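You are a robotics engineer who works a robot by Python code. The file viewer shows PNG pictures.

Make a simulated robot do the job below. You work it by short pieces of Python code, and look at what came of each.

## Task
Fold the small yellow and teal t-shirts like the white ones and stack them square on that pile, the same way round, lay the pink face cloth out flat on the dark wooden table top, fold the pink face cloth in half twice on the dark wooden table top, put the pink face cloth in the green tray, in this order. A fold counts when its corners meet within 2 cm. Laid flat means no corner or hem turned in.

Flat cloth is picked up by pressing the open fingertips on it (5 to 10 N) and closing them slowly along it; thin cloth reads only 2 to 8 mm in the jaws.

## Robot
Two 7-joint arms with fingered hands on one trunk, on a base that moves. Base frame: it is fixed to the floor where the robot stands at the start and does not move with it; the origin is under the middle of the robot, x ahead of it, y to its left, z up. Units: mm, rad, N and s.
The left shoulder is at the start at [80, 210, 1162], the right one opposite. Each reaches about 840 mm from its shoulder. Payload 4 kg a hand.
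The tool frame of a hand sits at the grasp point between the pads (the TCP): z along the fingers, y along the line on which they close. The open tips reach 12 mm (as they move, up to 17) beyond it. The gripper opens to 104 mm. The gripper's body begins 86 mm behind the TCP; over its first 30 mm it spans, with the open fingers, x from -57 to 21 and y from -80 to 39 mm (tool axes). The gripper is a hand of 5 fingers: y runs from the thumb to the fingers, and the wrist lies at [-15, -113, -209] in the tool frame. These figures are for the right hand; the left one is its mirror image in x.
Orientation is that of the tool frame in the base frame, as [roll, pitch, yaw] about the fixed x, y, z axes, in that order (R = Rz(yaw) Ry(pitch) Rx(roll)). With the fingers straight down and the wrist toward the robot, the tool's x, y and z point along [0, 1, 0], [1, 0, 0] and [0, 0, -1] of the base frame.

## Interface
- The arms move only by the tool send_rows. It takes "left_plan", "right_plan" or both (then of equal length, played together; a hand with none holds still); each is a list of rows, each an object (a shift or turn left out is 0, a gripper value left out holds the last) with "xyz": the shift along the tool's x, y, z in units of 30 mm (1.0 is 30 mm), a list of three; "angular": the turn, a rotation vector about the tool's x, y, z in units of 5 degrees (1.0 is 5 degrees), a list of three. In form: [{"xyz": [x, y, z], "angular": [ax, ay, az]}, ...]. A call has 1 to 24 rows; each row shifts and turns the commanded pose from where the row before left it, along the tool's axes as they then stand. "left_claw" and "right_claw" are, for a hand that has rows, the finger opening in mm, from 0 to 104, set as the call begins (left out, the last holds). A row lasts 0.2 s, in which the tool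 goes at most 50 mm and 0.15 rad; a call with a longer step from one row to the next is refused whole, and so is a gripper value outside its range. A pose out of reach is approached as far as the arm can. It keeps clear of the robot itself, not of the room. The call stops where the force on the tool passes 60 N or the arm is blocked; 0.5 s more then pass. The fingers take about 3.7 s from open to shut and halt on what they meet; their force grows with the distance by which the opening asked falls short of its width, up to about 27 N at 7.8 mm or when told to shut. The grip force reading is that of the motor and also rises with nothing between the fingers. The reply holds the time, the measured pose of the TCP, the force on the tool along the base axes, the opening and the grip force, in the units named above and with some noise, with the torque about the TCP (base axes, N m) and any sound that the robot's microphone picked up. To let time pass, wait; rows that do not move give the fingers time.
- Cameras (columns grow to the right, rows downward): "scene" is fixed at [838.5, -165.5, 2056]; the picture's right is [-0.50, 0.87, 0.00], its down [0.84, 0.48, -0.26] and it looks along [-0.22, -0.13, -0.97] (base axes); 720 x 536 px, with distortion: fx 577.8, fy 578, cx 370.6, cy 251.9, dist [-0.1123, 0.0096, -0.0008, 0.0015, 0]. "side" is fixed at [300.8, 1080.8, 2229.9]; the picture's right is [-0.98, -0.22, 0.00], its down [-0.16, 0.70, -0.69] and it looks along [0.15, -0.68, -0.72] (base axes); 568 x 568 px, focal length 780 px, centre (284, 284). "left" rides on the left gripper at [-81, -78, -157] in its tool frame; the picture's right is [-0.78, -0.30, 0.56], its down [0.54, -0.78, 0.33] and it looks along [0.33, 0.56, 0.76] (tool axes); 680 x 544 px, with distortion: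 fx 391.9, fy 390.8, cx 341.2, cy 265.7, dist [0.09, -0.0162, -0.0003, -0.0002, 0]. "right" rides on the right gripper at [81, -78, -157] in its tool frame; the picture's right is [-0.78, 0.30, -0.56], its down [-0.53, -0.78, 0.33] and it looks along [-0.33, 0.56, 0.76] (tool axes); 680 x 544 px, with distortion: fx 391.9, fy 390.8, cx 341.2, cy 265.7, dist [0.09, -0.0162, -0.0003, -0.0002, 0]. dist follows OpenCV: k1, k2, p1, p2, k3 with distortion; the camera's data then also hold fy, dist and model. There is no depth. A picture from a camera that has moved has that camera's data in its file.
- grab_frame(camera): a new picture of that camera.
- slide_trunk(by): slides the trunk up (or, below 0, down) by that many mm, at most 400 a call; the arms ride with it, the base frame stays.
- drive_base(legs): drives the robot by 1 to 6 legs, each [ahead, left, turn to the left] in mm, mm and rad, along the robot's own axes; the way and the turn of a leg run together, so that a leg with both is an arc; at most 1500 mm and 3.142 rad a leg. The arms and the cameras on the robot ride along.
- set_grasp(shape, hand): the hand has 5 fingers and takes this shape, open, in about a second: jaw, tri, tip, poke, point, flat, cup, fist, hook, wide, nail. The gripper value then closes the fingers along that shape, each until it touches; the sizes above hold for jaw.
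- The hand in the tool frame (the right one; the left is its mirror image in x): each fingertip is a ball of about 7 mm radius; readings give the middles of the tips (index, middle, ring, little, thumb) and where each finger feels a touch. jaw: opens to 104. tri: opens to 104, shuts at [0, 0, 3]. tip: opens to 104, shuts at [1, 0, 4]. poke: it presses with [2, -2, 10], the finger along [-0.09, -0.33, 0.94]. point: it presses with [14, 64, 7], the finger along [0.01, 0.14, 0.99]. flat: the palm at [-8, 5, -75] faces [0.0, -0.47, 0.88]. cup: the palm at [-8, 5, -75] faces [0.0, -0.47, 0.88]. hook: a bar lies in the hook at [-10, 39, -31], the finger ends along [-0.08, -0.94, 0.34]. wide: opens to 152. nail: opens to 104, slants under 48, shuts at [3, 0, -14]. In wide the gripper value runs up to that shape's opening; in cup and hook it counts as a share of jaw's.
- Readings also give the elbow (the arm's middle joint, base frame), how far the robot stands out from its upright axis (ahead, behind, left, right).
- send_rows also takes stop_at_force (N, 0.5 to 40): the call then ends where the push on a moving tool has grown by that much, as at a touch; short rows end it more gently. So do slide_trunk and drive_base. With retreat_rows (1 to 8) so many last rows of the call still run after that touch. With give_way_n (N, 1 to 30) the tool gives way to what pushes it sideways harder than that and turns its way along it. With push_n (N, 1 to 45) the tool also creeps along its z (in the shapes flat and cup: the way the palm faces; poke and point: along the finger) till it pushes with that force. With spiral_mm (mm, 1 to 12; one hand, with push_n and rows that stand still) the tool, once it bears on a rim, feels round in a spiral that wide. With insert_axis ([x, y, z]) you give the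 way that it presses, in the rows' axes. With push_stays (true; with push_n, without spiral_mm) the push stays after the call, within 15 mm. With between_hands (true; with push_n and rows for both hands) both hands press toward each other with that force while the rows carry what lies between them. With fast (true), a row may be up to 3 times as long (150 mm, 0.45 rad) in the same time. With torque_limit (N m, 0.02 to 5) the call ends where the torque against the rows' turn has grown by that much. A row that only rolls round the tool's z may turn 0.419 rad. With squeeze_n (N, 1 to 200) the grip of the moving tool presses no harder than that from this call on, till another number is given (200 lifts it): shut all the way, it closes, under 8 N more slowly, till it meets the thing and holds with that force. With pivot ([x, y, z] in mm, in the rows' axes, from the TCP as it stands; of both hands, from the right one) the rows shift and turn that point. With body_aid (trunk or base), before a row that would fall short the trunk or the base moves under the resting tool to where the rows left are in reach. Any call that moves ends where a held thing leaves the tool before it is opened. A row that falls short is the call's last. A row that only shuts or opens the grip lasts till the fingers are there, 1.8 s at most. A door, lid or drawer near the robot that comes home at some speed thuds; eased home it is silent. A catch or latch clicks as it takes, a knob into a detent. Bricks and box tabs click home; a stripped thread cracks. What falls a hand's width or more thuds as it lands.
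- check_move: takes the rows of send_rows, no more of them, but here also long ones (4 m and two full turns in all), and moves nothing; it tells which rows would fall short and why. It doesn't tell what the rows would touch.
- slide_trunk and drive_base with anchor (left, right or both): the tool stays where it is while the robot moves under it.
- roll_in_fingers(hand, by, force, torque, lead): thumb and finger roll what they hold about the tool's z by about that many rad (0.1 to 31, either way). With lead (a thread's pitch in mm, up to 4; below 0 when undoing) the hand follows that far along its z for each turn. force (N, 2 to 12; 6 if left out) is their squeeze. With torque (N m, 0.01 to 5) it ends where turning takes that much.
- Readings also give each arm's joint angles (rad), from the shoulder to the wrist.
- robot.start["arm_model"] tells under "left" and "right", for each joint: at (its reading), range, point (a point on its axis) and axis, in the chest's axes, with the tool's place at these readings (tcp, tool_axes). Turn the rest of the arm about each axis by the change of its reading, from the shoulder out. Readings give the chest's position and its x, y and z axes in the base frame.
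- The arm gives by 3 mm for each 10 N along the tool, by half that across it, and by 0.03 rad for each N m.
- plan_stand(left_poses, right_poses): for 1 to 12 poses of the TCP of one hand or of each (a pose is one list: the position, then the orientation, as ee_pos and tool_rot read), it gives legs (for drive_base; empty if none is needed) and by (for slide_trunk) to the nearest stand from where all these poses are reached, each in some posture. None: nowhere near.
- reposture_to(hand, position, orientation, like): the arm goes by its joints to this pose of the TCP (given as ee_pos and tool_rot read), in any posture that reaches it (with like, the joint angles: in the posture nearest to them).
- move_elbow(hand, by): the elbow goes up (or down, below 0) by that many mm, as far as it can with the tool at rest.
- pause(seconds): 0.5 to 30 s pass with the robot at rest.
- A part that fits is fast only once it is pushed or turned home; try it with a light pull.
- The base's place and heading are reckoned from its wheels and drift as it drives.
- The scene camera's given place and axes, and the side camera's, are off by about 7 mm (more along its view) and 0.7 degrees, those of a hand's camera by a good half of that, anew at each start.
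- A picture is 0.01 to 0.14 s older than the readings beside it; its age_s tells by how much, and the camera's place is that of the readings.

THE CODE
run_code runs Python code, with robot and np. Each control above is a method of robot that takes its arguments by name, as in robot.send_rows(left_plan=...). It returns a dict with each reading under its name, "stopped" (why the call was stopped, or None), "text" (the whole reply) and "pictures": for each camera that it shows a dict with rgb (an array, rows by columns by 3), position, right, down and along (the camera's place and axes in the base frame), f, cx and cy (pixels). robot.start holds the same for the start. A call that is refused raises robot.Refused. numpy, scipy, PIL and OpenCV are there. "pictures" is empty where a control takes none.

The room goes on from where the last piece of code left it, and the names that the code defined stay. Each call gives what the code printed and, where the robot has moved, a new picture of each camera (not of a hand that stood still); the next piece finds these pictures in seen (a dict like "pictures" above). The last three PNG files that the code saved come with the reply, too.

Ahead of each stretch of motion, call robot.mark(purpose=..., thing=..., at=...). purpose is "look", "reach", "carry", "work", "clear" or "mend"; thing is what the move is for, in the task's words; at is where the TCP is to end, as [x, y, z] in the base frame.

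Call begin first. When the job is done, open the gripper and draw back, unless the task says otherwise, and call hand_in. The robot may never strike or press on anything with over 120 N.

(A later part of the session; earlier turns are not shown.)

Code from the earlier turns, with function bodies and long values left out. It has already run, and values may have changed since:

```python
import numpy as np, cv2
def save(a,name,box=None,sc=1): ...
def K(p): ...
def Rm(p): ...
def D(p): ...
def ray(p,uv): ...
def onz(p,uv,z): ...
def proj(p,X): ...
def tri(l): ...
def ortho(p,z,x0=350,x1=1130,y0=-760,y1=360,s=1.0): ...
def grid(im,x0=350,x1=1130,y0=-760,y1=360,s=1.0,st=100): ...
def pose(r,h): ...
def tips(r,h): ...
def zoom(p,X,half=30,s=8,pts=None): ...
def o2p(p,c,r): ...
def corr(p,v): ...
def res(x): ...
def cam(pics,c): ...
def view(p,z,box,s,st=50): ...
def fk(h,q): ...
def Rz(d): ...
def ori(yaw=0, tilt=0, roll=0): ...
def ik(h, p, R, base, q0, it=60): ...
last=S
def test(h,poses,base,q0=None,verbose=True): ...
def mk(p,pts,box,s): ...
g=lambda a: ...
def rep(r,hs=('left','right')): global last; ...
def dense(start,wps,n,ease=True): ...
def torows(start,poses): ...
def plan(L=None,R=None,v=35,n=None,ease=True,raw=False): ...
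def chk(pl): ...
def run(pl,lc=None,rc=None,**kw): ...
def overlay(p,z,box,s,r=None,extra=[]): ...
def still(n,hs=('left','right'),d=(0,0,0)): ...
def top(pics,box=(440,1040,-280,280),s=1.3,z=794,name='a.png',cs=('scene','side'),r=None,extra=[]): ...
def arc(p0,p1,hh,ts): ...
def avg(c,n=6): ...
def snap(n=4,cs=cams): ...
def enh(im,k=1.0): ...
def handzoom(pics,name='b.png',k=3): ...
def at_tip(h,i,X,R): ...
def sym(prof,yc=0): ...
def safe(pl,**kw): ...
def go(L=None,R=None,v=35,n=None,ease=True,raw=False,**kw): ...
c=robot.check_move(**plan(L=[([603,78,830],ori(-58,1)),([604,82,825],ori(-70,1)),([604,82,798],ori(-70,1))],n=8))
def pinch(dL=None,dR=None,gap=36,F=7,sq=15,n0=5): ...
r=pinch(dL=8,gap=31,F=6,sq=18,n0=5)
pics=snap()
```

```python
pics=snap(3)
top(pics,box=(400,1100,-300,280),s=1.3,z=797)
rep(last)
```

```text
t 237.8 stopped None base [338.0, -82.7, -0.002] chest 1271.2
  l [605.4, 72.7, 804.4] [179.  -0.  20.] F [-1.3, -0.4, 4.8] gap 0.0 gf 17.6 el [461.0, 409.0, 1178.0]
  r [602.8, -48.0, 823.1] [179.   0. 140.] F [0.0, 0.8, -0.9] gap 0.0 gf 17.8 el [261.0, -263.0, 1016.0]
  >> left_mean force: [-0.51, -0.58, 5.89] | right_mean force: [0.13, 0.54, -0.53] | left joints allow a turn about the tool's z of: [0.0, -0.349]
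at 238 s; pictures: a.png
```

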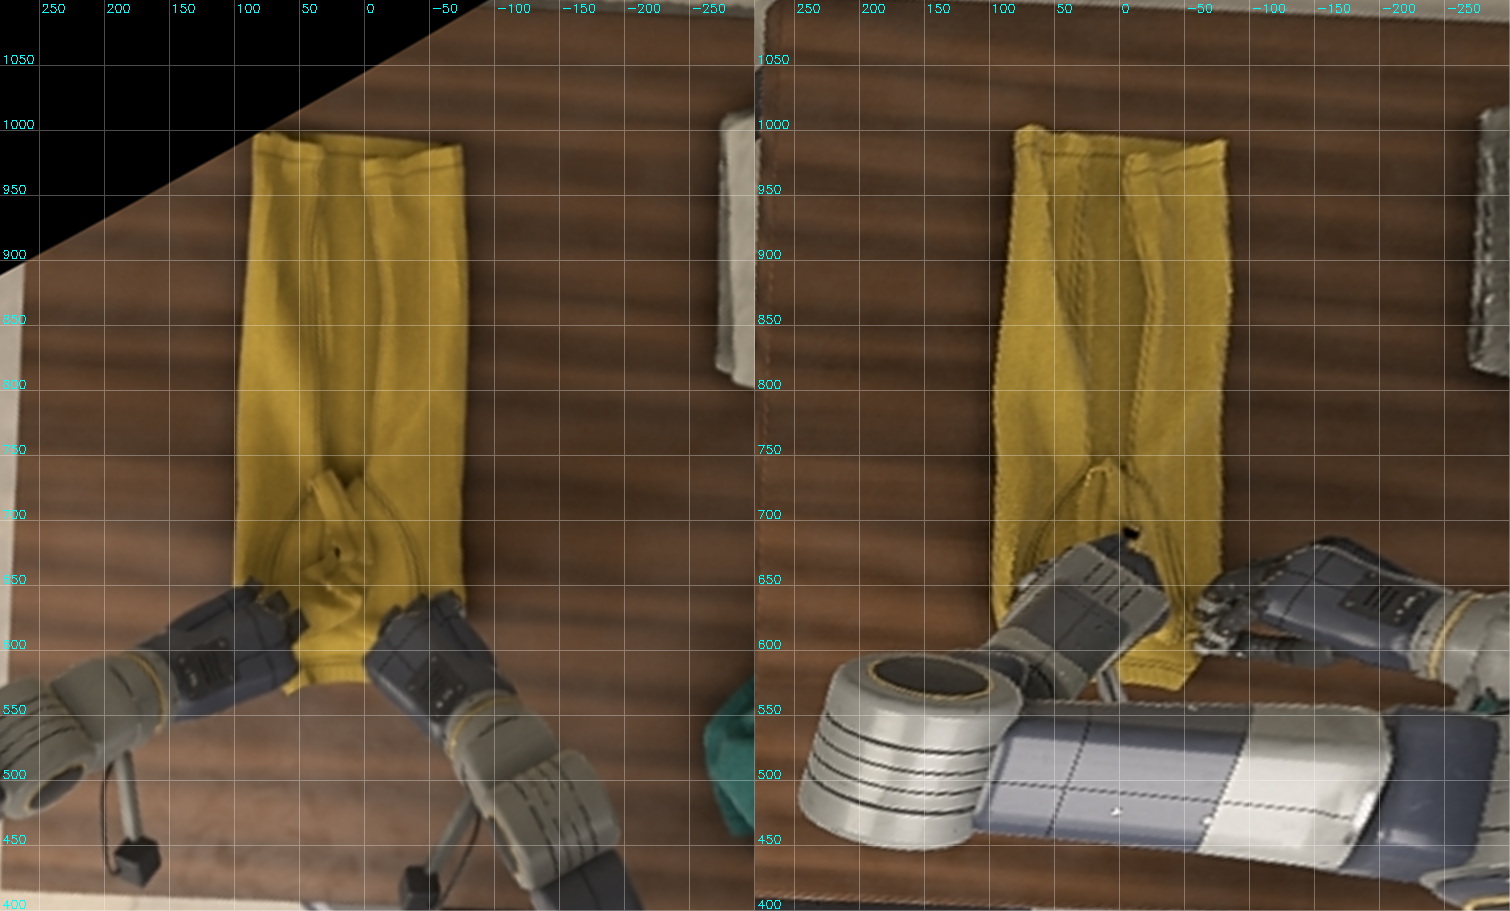

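```python
save(np.hstack([cv2.resize(pics['scene']['rgb'],None,fx=1.4,fy=1.4),cv2.resize(pics['side']['rgb'],(750,750))]),'a.png')
save(np.hstack([pics['left']['rgb'],pics['right']['rgb']]),'b.png')
top(pics,box=(750,1080,-520,-220),s=2.4,z=825,name='c.png')
print(last['left_fingertips'],last['right_fingertips'])
print(last['left_joint_angles'] if 'left_joint_angles' in last else [k for k in last])
ts=[.1,.2,.35,.5,.65,.8]
Lw=[(p,ori(y,0)) for p,y in zip(arc((605,73,815),(965,68,830),135,ts),[-70,-68,-64,-60,-58,-56])]
Rw=[(p,ori(y,0)) for p,y in zip(arc((603,-48,823),(963,-55,830),135,ts),[51,52,54,55,55,55])]
pl=plan(Lw,Rw,v=35); chk(pl)
print(Lw[-1][0],Rw[-1][0])
```

```text
[[-3.0, 3.2, 4.0], [10.5, 2.8, 3.6], [28.0, 0.2, -0.4], [43.4, 0.7, -12.5], [1.7, -12.1, 3.4]] [[5.1, -0.9, 3.0], [-11.2, 5.2, 3.9], [-27.3, -0.1, -0.1], [-41.5, 2.3, -11.9], [-2.1, -7.2, 3.0]]
['stopped', 'text', 'time_s', 'left_ee_pos', 'left_tool_rot', 'left_contact_force', 'left_mean force', 'left_ft_torque', 'left_finger_gap', 'left_finger_force', 'left_shape', 'left_fingertips', 'left_joint angles', 'left_elbow', 'right_ee_pos', 'right_tool_rot', 'right_contact_force', 'right_mean force', 'right_ft_torque', 'right_finger_gap', 'right_finger_force', 'right_shape', 'right_fingertips', 'right_joint angles', 'right_elbow', "left joints allow a turn about the tool's z of", 'trunk travel left (down, up)', 'robot x, y, heading', 'stands out', 'chest position', 'chest axes', 'pictures']
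check 16 rows: every row is in reach
left fingertips at the last pose, as now bent (base frame): [[930.0, 65.0, 901.0], [942.0, 73.0, 901.0], [954.0, 84.0, 905.0], [967.0, 91.0, 917.0], [926.0, 80.0, 901.0]]
right fingertips at the last pose, as now bent (base frame): [[924.0, -53.0, 906.0], [940.0, -57.0, 905.0], [951.0, -70.0, 909.0], [964.0, -77.0, 921.0], [926.0, -62.0, 906.0]]
[930.62305899  68.47745751 907.91863652] [928.62305899 -54.33155948 908.68256854]
at 238 s; pictures: scene, side, a.png, b.png, c.png
```

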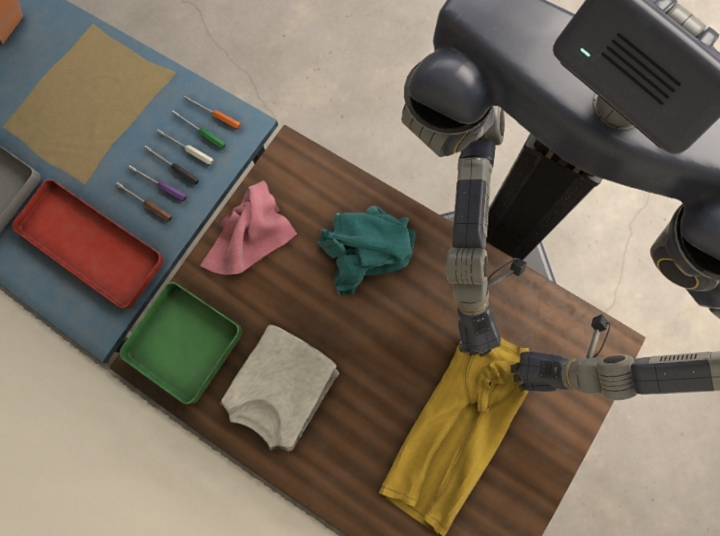

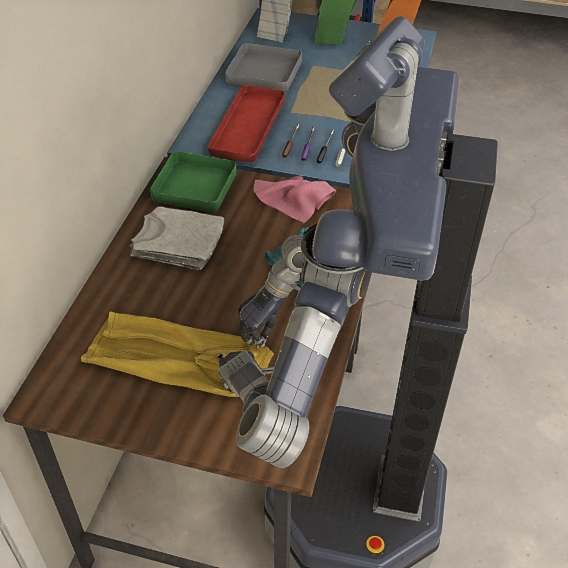

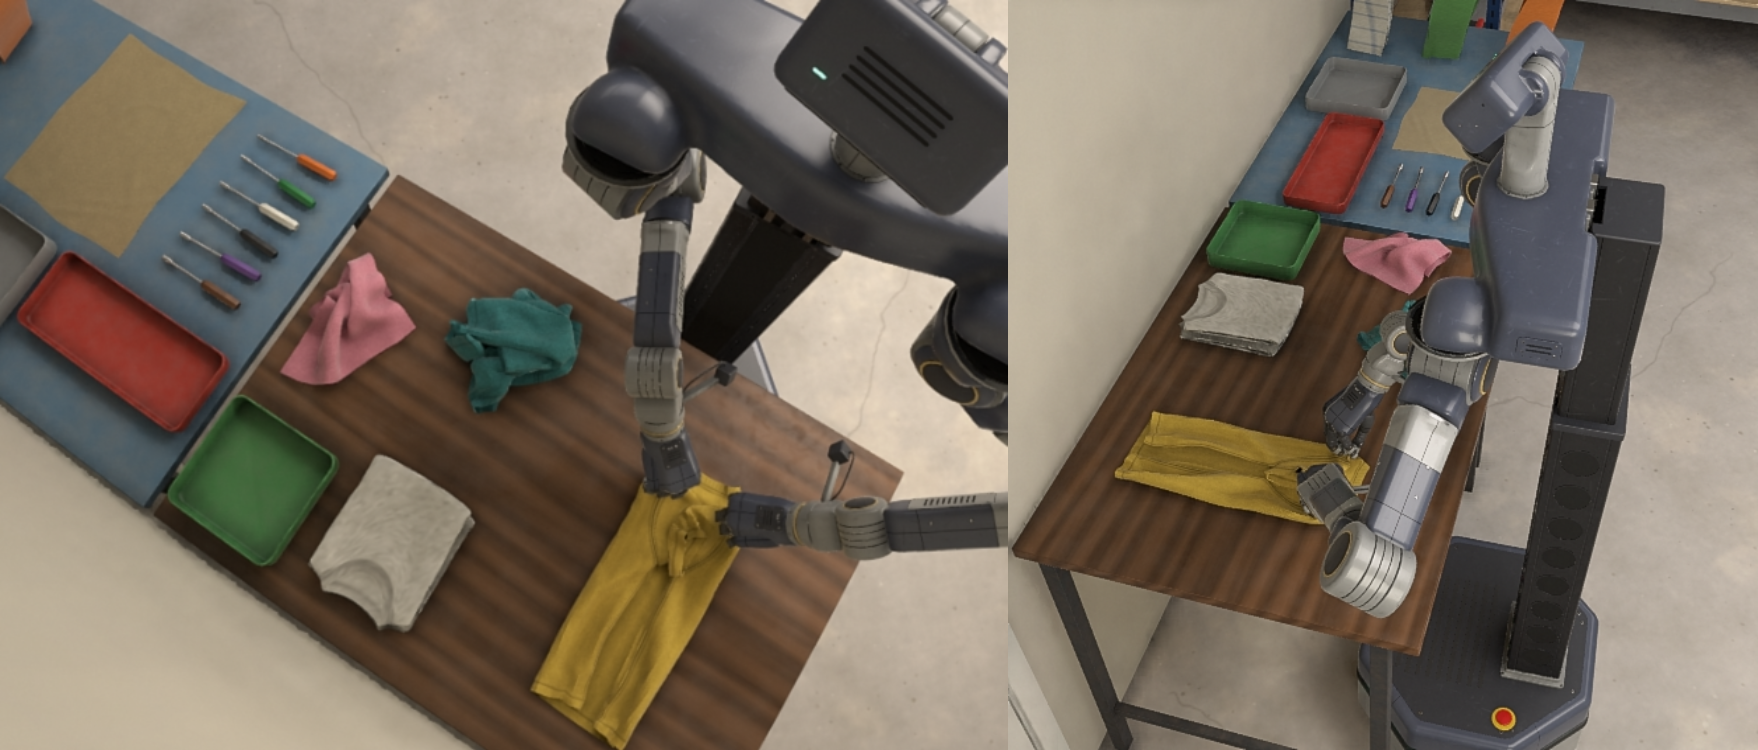

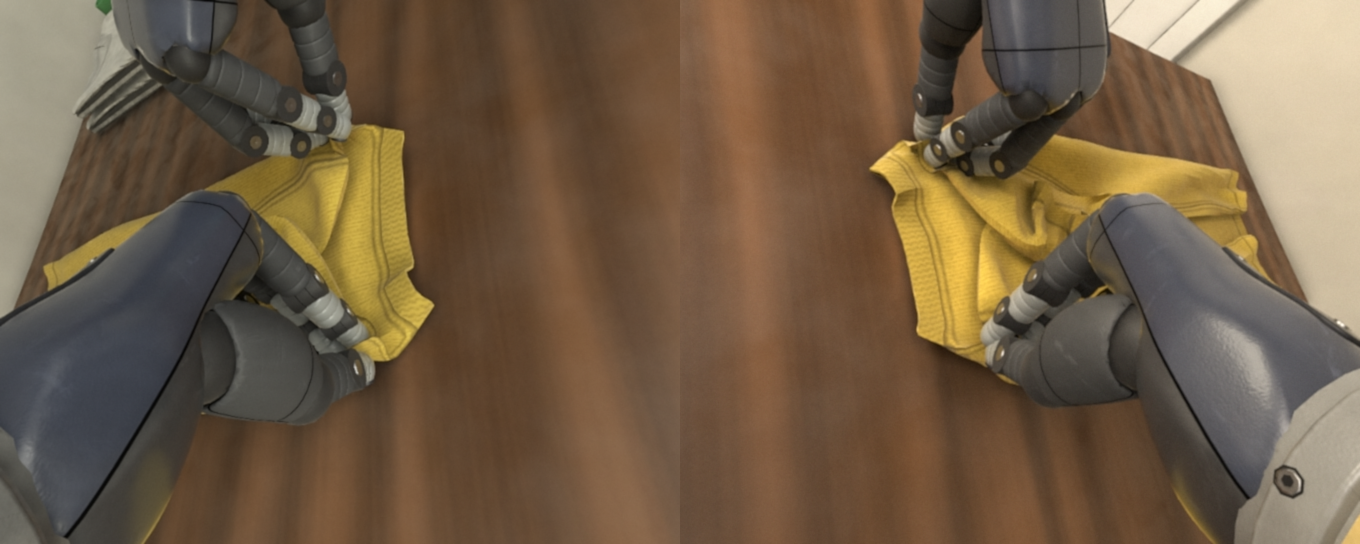

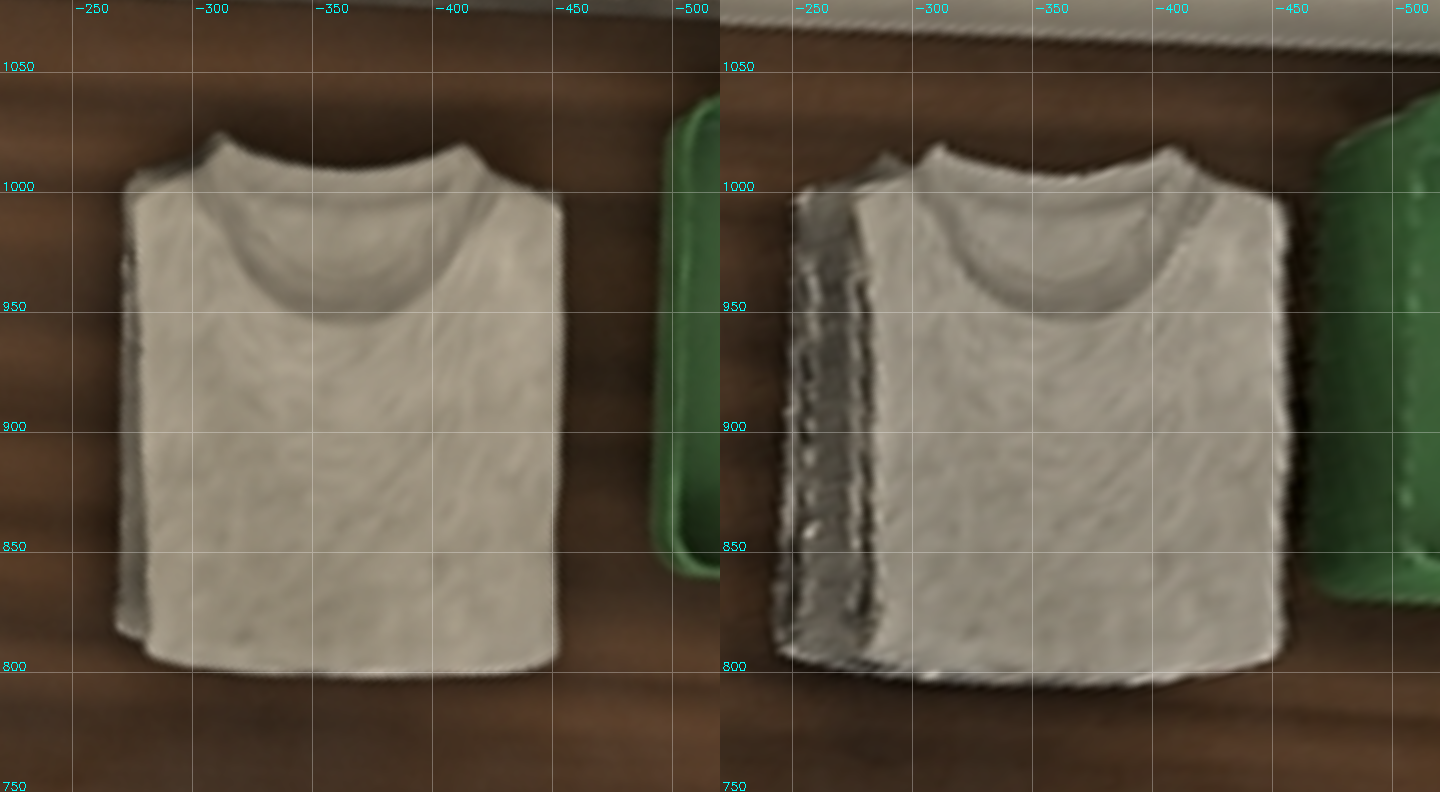

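```python
ts=[.1,.2,.35,.5,.65,.78,.9]
Lw=[(p,ori(y,0)) for p,y in zip(arc((605,73,815),(958,70,826),130,ts),[-70,-68,-64,-60,-58,-56,-55])]
Rw=[(p,ori(y,0)) for p,y in zip(arc((603,-48,823),(956,-57,826),130,ts),[51,52,54,55,55,55,55])]
robot.mark(purpose='work',thing='yellow t-shirt',at=[950,70,865])
r=go(Lw,Rw,v=32)
pics=snap(3)
top(pics,box=(700,1100,-200,200),s=2,z=805)
save(np.hstack([pics['left']['rgb'],pics['right']['rgb']]),'b.png')
print(r['left_fingertips'],r['right_fingertips'])
```

```text
t 242.7 stopped None base [338.0, -82.8, -0.002] chest 1271.2
  l [949.8, 70.0, 863.5] [-180.   -0.   35.] F [-0.8, -0.2, -1.4] gap 0.0 gf 17.8 el [638.0, 299.0, 1168.0]
  r [947.9, -57.4, 866.5] [-180.    0.  145.] F [0.1, 2.0, 0.1] gap 0.0 gf 17.5 el [636.0, -318.0, 1066.0]
  >> left joints allow a turn about the tool's z of: [0.698, -0.175] | right joints allow a turn about the tool's z of: [1.92, -0.698]
[[-3.0, 3.2, 4.0], [10.1, 2.6, 4.1], [28.0, 0.2, -0.4], [43.4, 0.7, -12.5], [2.7, -12.3, 4.5]] [[5.1, -0.9, 3.0], [-11.2, 5.2, 3.9], [-27.3, -0.1, -0.1], [-41.5, 2.3, -11.9], [-2.1, -7.2, 3.0]]
at 243 s; pictures: scene, right, left, side, a.png, b.png
```

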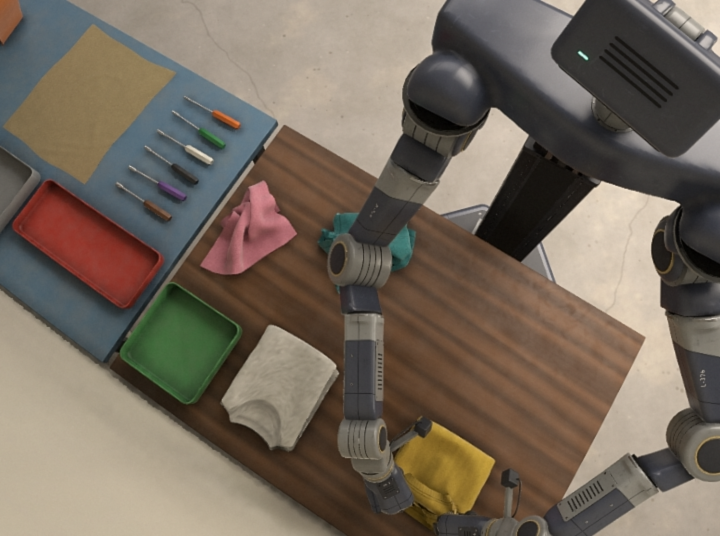

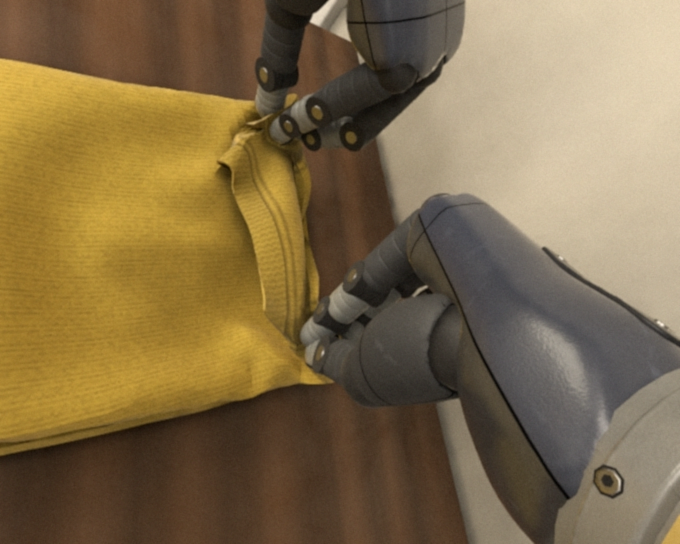

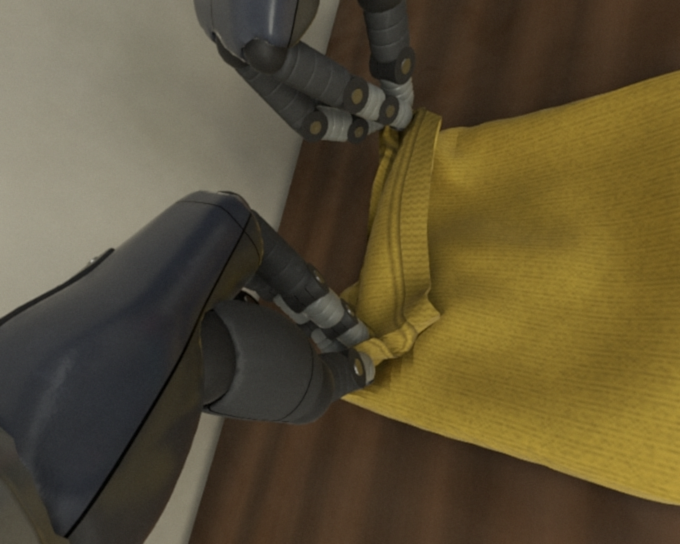

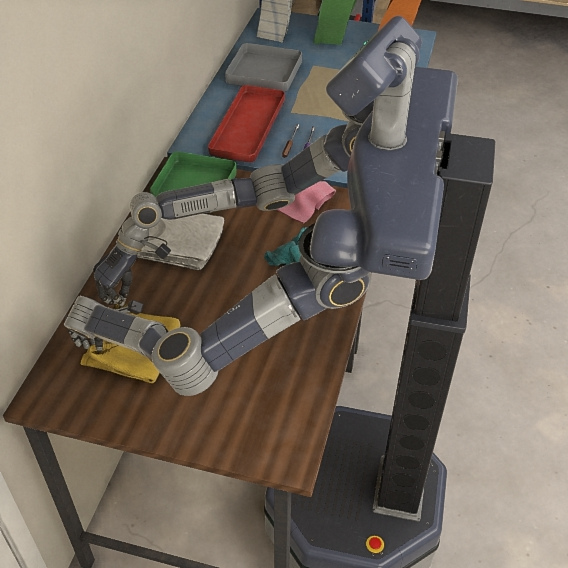

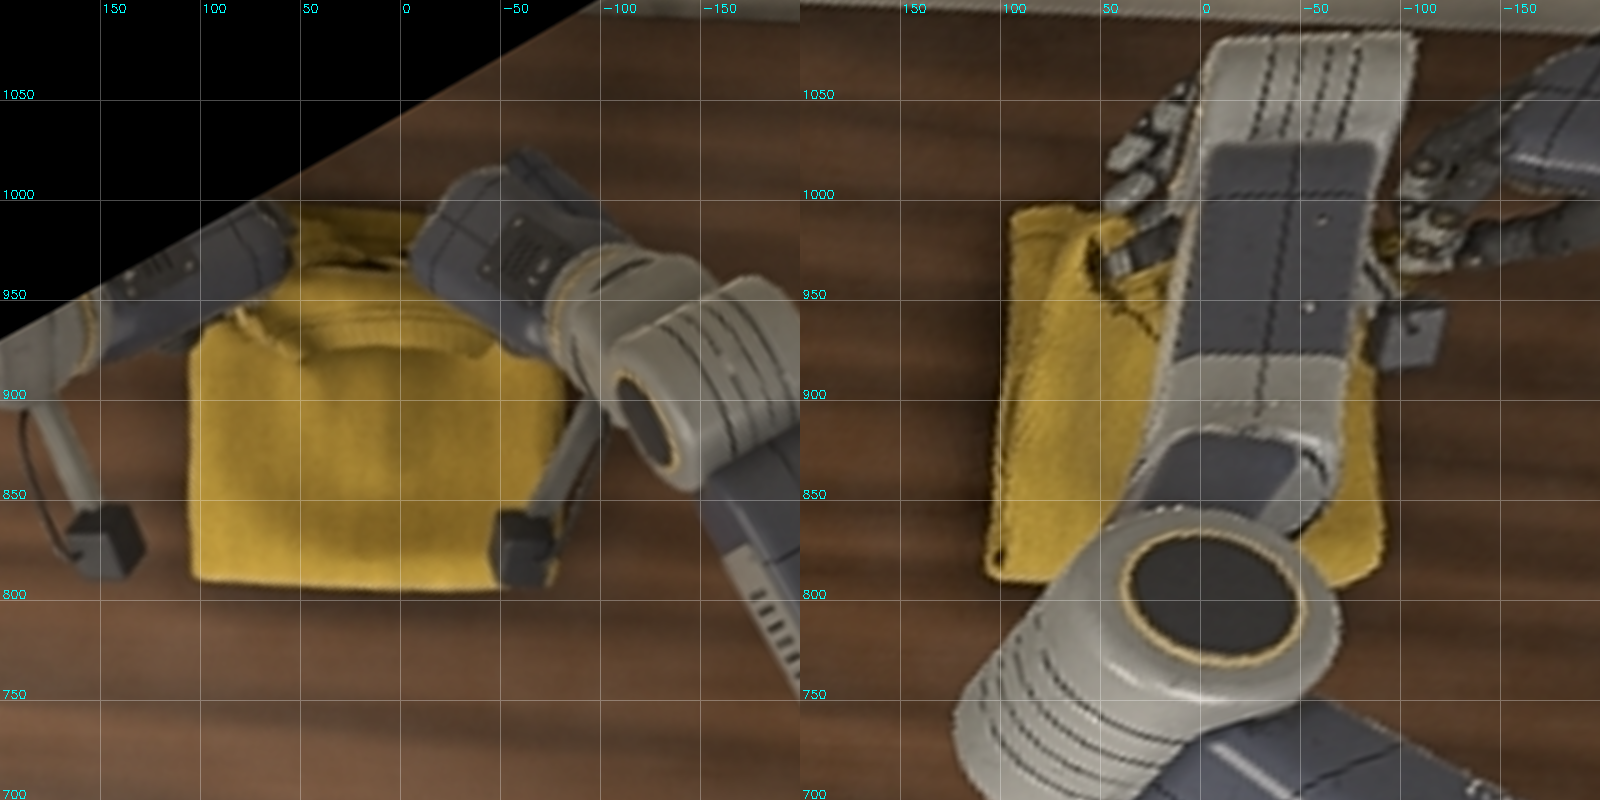

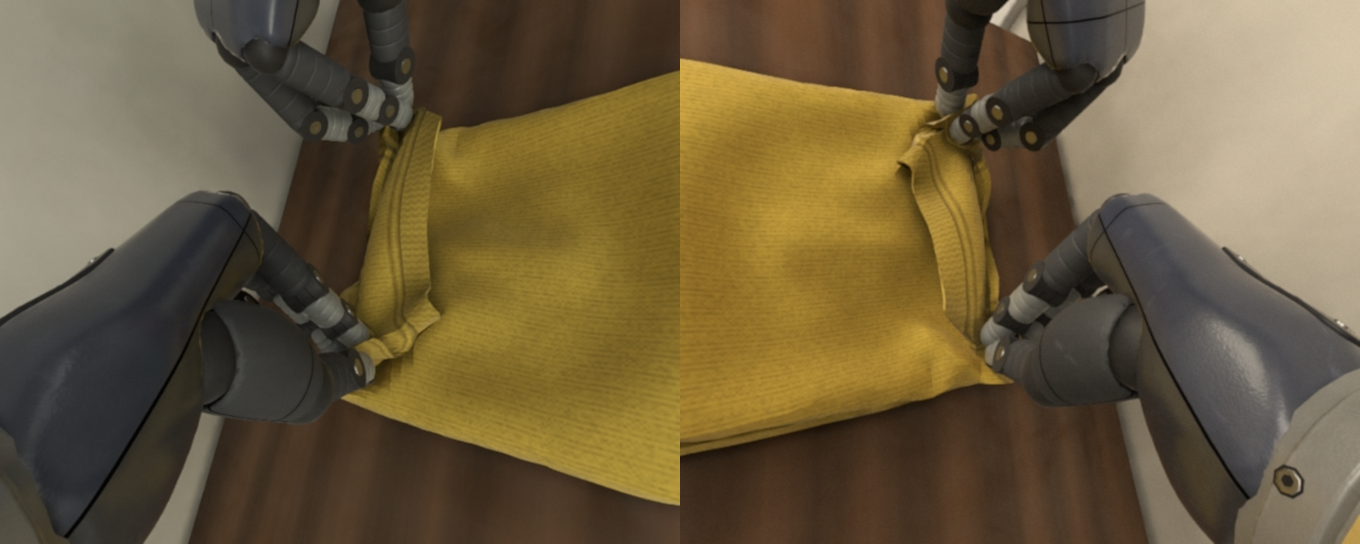

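```python
robot.mark(purpose='work',thing='yellow t-shirt',at=[950,72,829])
r=go([([946,71,845],ori(-55,0)),([950,72,829],ori(-55,0))],[([944,-58,845],ori(55,0)),([948,-59,829],ori(55,0))],v=12)
pics=snap(3)
top(pics,box=(700,1100,-200,200),s=2,z=805)
save(np.hstack([pics['left']['rgb'],pics['right']['rgb']]),'b.png')
top(pics,box=(760,1060,-150,150),s=2.5,z=808,cs=('left','right'),name='c.png')
```

```text
t 243.9 stopped None base [338.0, -82.8, -0.002] chest 1271.2
  l [949.5, 72.1, 828.4] [-180.    0.   35.] F [-1.3, -0.4, 1.0] gap 0.0 gf 17.5 el [637.0, 287.0, 1148.0]
  r [948.0, -59.1, 829.6] [-180.    0.  145.] F [0.8, 0.8, 0.9] gap 0.0 gf 17.6 el [631.0, -310.0, 1061.0]
  >> left joints allow a turn about the tool's z of: [0.524, -0.175] | right joints allow a turn about the tool's z of: [1.92, -0.524]
at 244 s; pictures: scene, right, left, side, a.png, b.png, c.png
```

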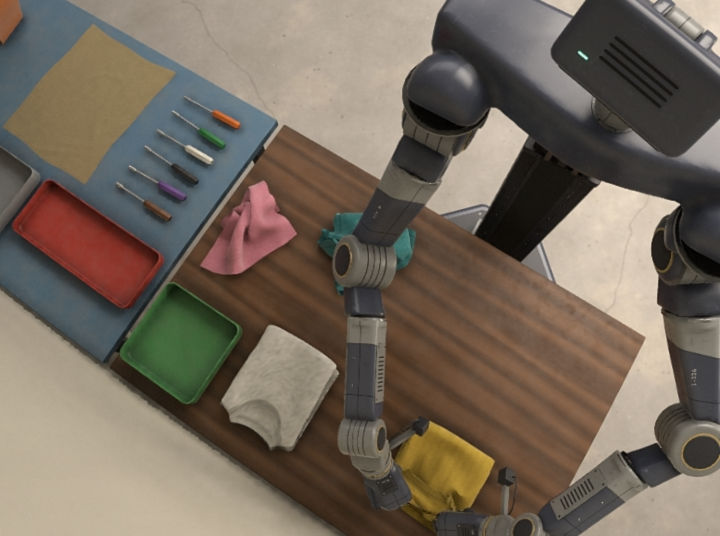

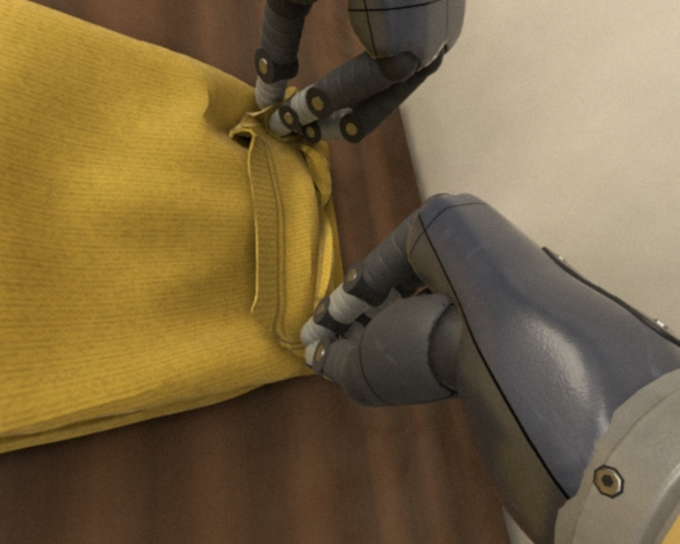

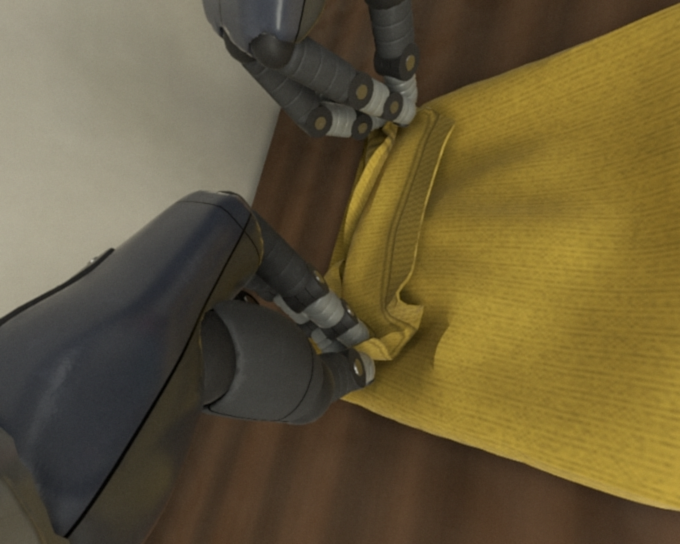

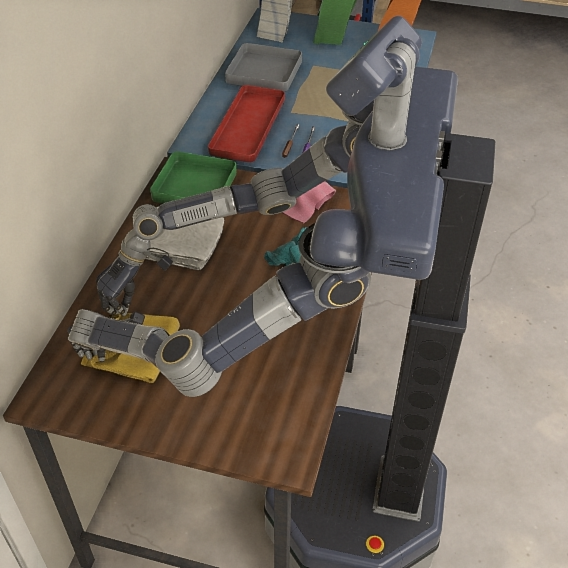

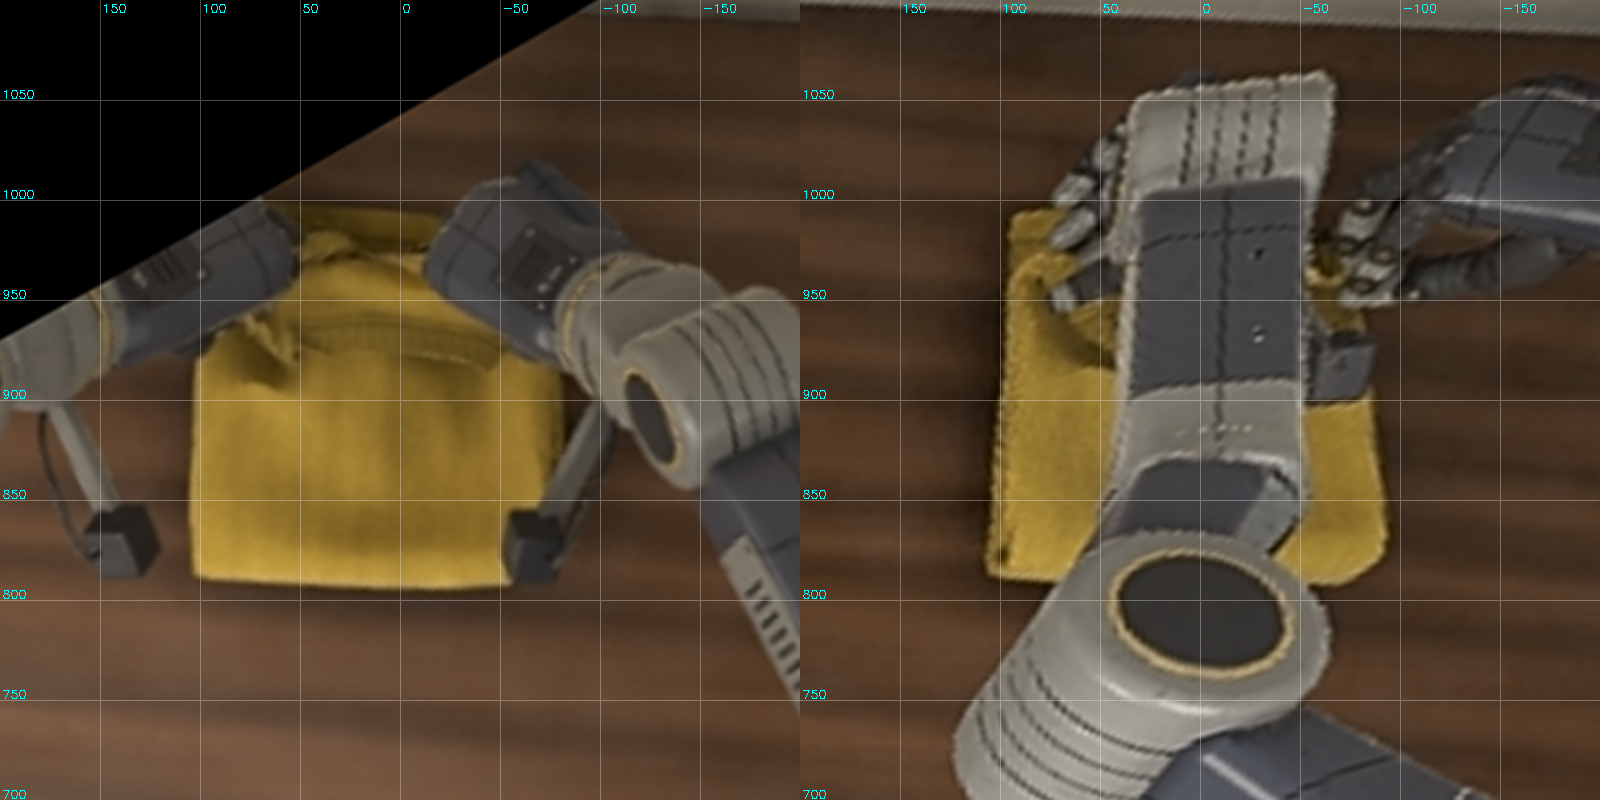

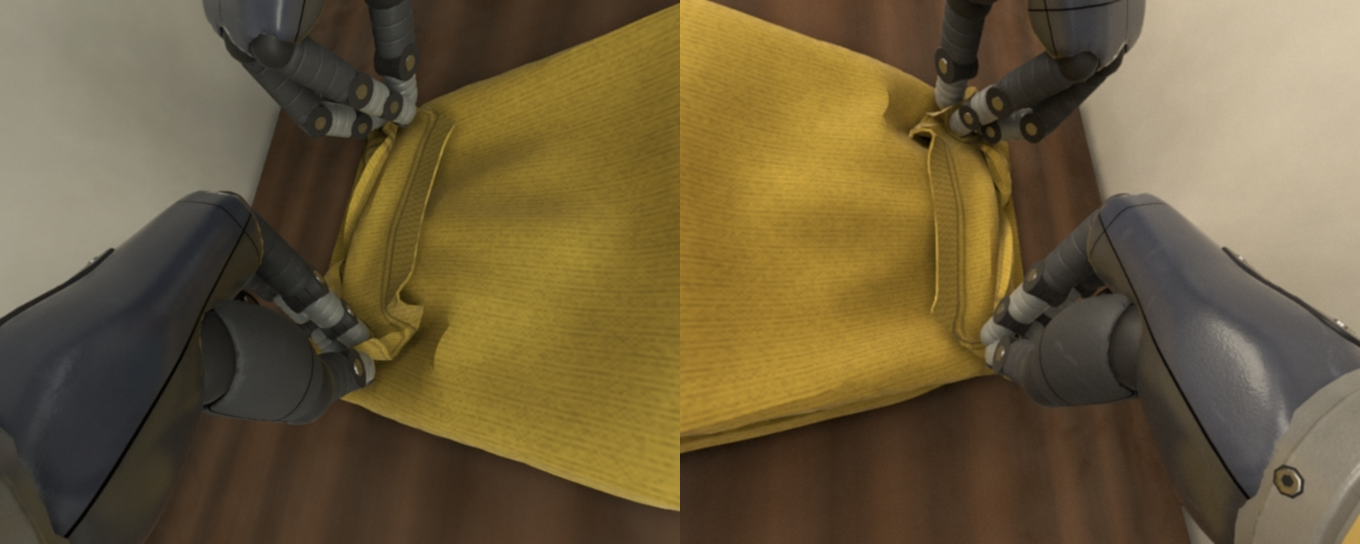

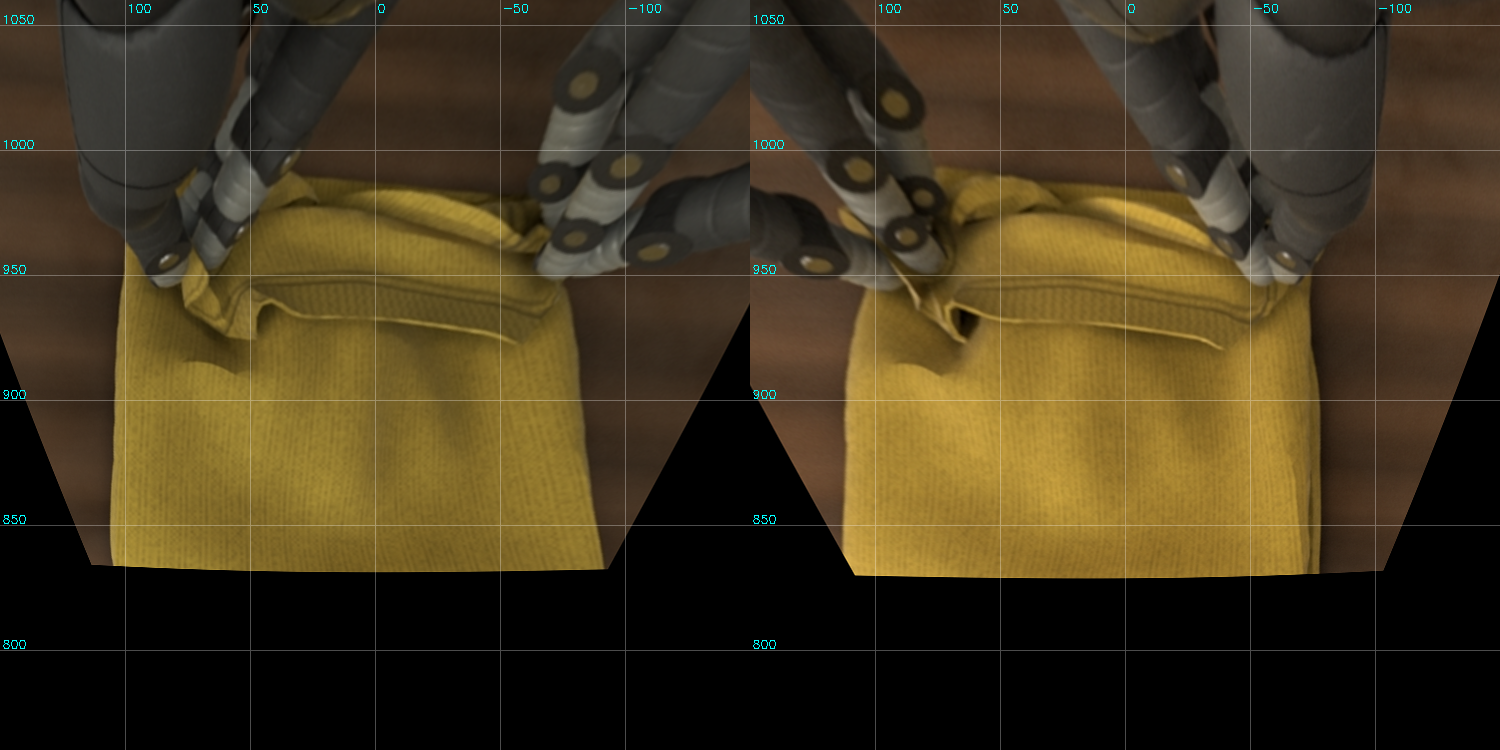

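```python
for yw in (55,50,45,40):
    for x in (975,990,1005,1020):
        pl=plan([([x,72,835],ori(-yw,0))],[([x,-59,835],ori(yw,0))],n=3)
        c=robot.check_move(**pl); print(yw,x,'OK' if 'every row' in c['text'] else c['text'][:150].replace('\n',' '))
```

```text
55 975 OK
55 990 OK
55 1005 OK
55 1020 right hand would fall short: row 3 (row 3: joint 4 at its end (1 is at the shoulder); short by 10.0 mm and 0.0 rad; the last pose is in reach with the
50 975 OK
50 990 OK
50 1005 OK
50 1020 OK
45 975 OK
45 990 OK
45 1005 OK
45 1020 OK
40 975 OK
40 990 OK
40 1005 OK
40 1020 OK
at 244 s; pictures: scene, side
```

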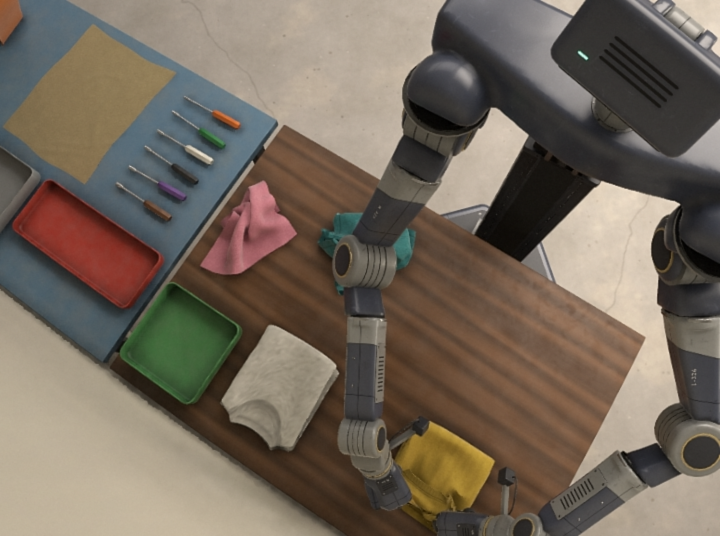

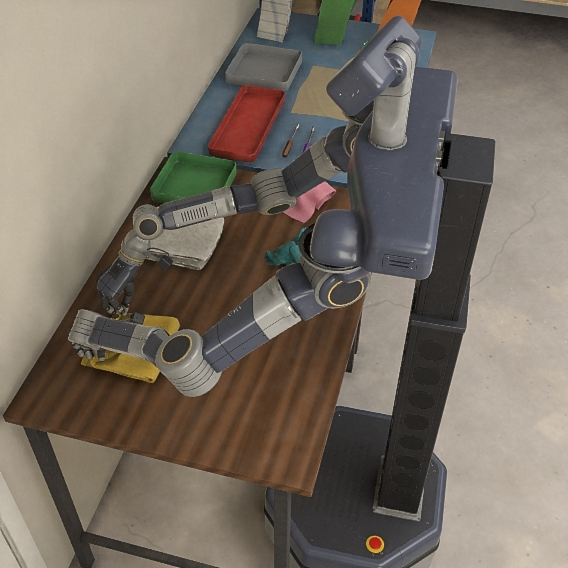

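```python
robot.mark(purpose='work',thing='yellow t-shirt',at=[970,74,836])
r=go([([970,74,836],ori(-55,0))],[([970,-60,835],ori(55,0))],v=8)
pics=snap(3)
top(pics,box=(700,1100,-200,200),s=2,z=805)
save(np.hstack([pics['left']['rgb'],pics['right']['rgb']]),'b.png')
```

```text
t 245.3 stopped None base [338.0, -82.8, -0.002] chest 1271.2
  l [969.5, 74.3, 836.6] [-180.    0.   35.] F [-1.4, -1.9, -0.9] gap 0.0 gf 18.3 el [648.0, 272.0, 1150.0]
  r [970.3, -59.6, 835.0] [180.  -0. 145.] F [-0.2, -0.6, -1.3] gap 0.0 gf 17.7 el [648.0, -297.0, 1079.0]
  >> left joints allow a turn about the tool's z of: [0.349, -0.175] | right joints allow a turn about the tool's z of: [1.745, -0.349]
at 245 s; pictures: scene, right, left, side, a.png, b.png
```

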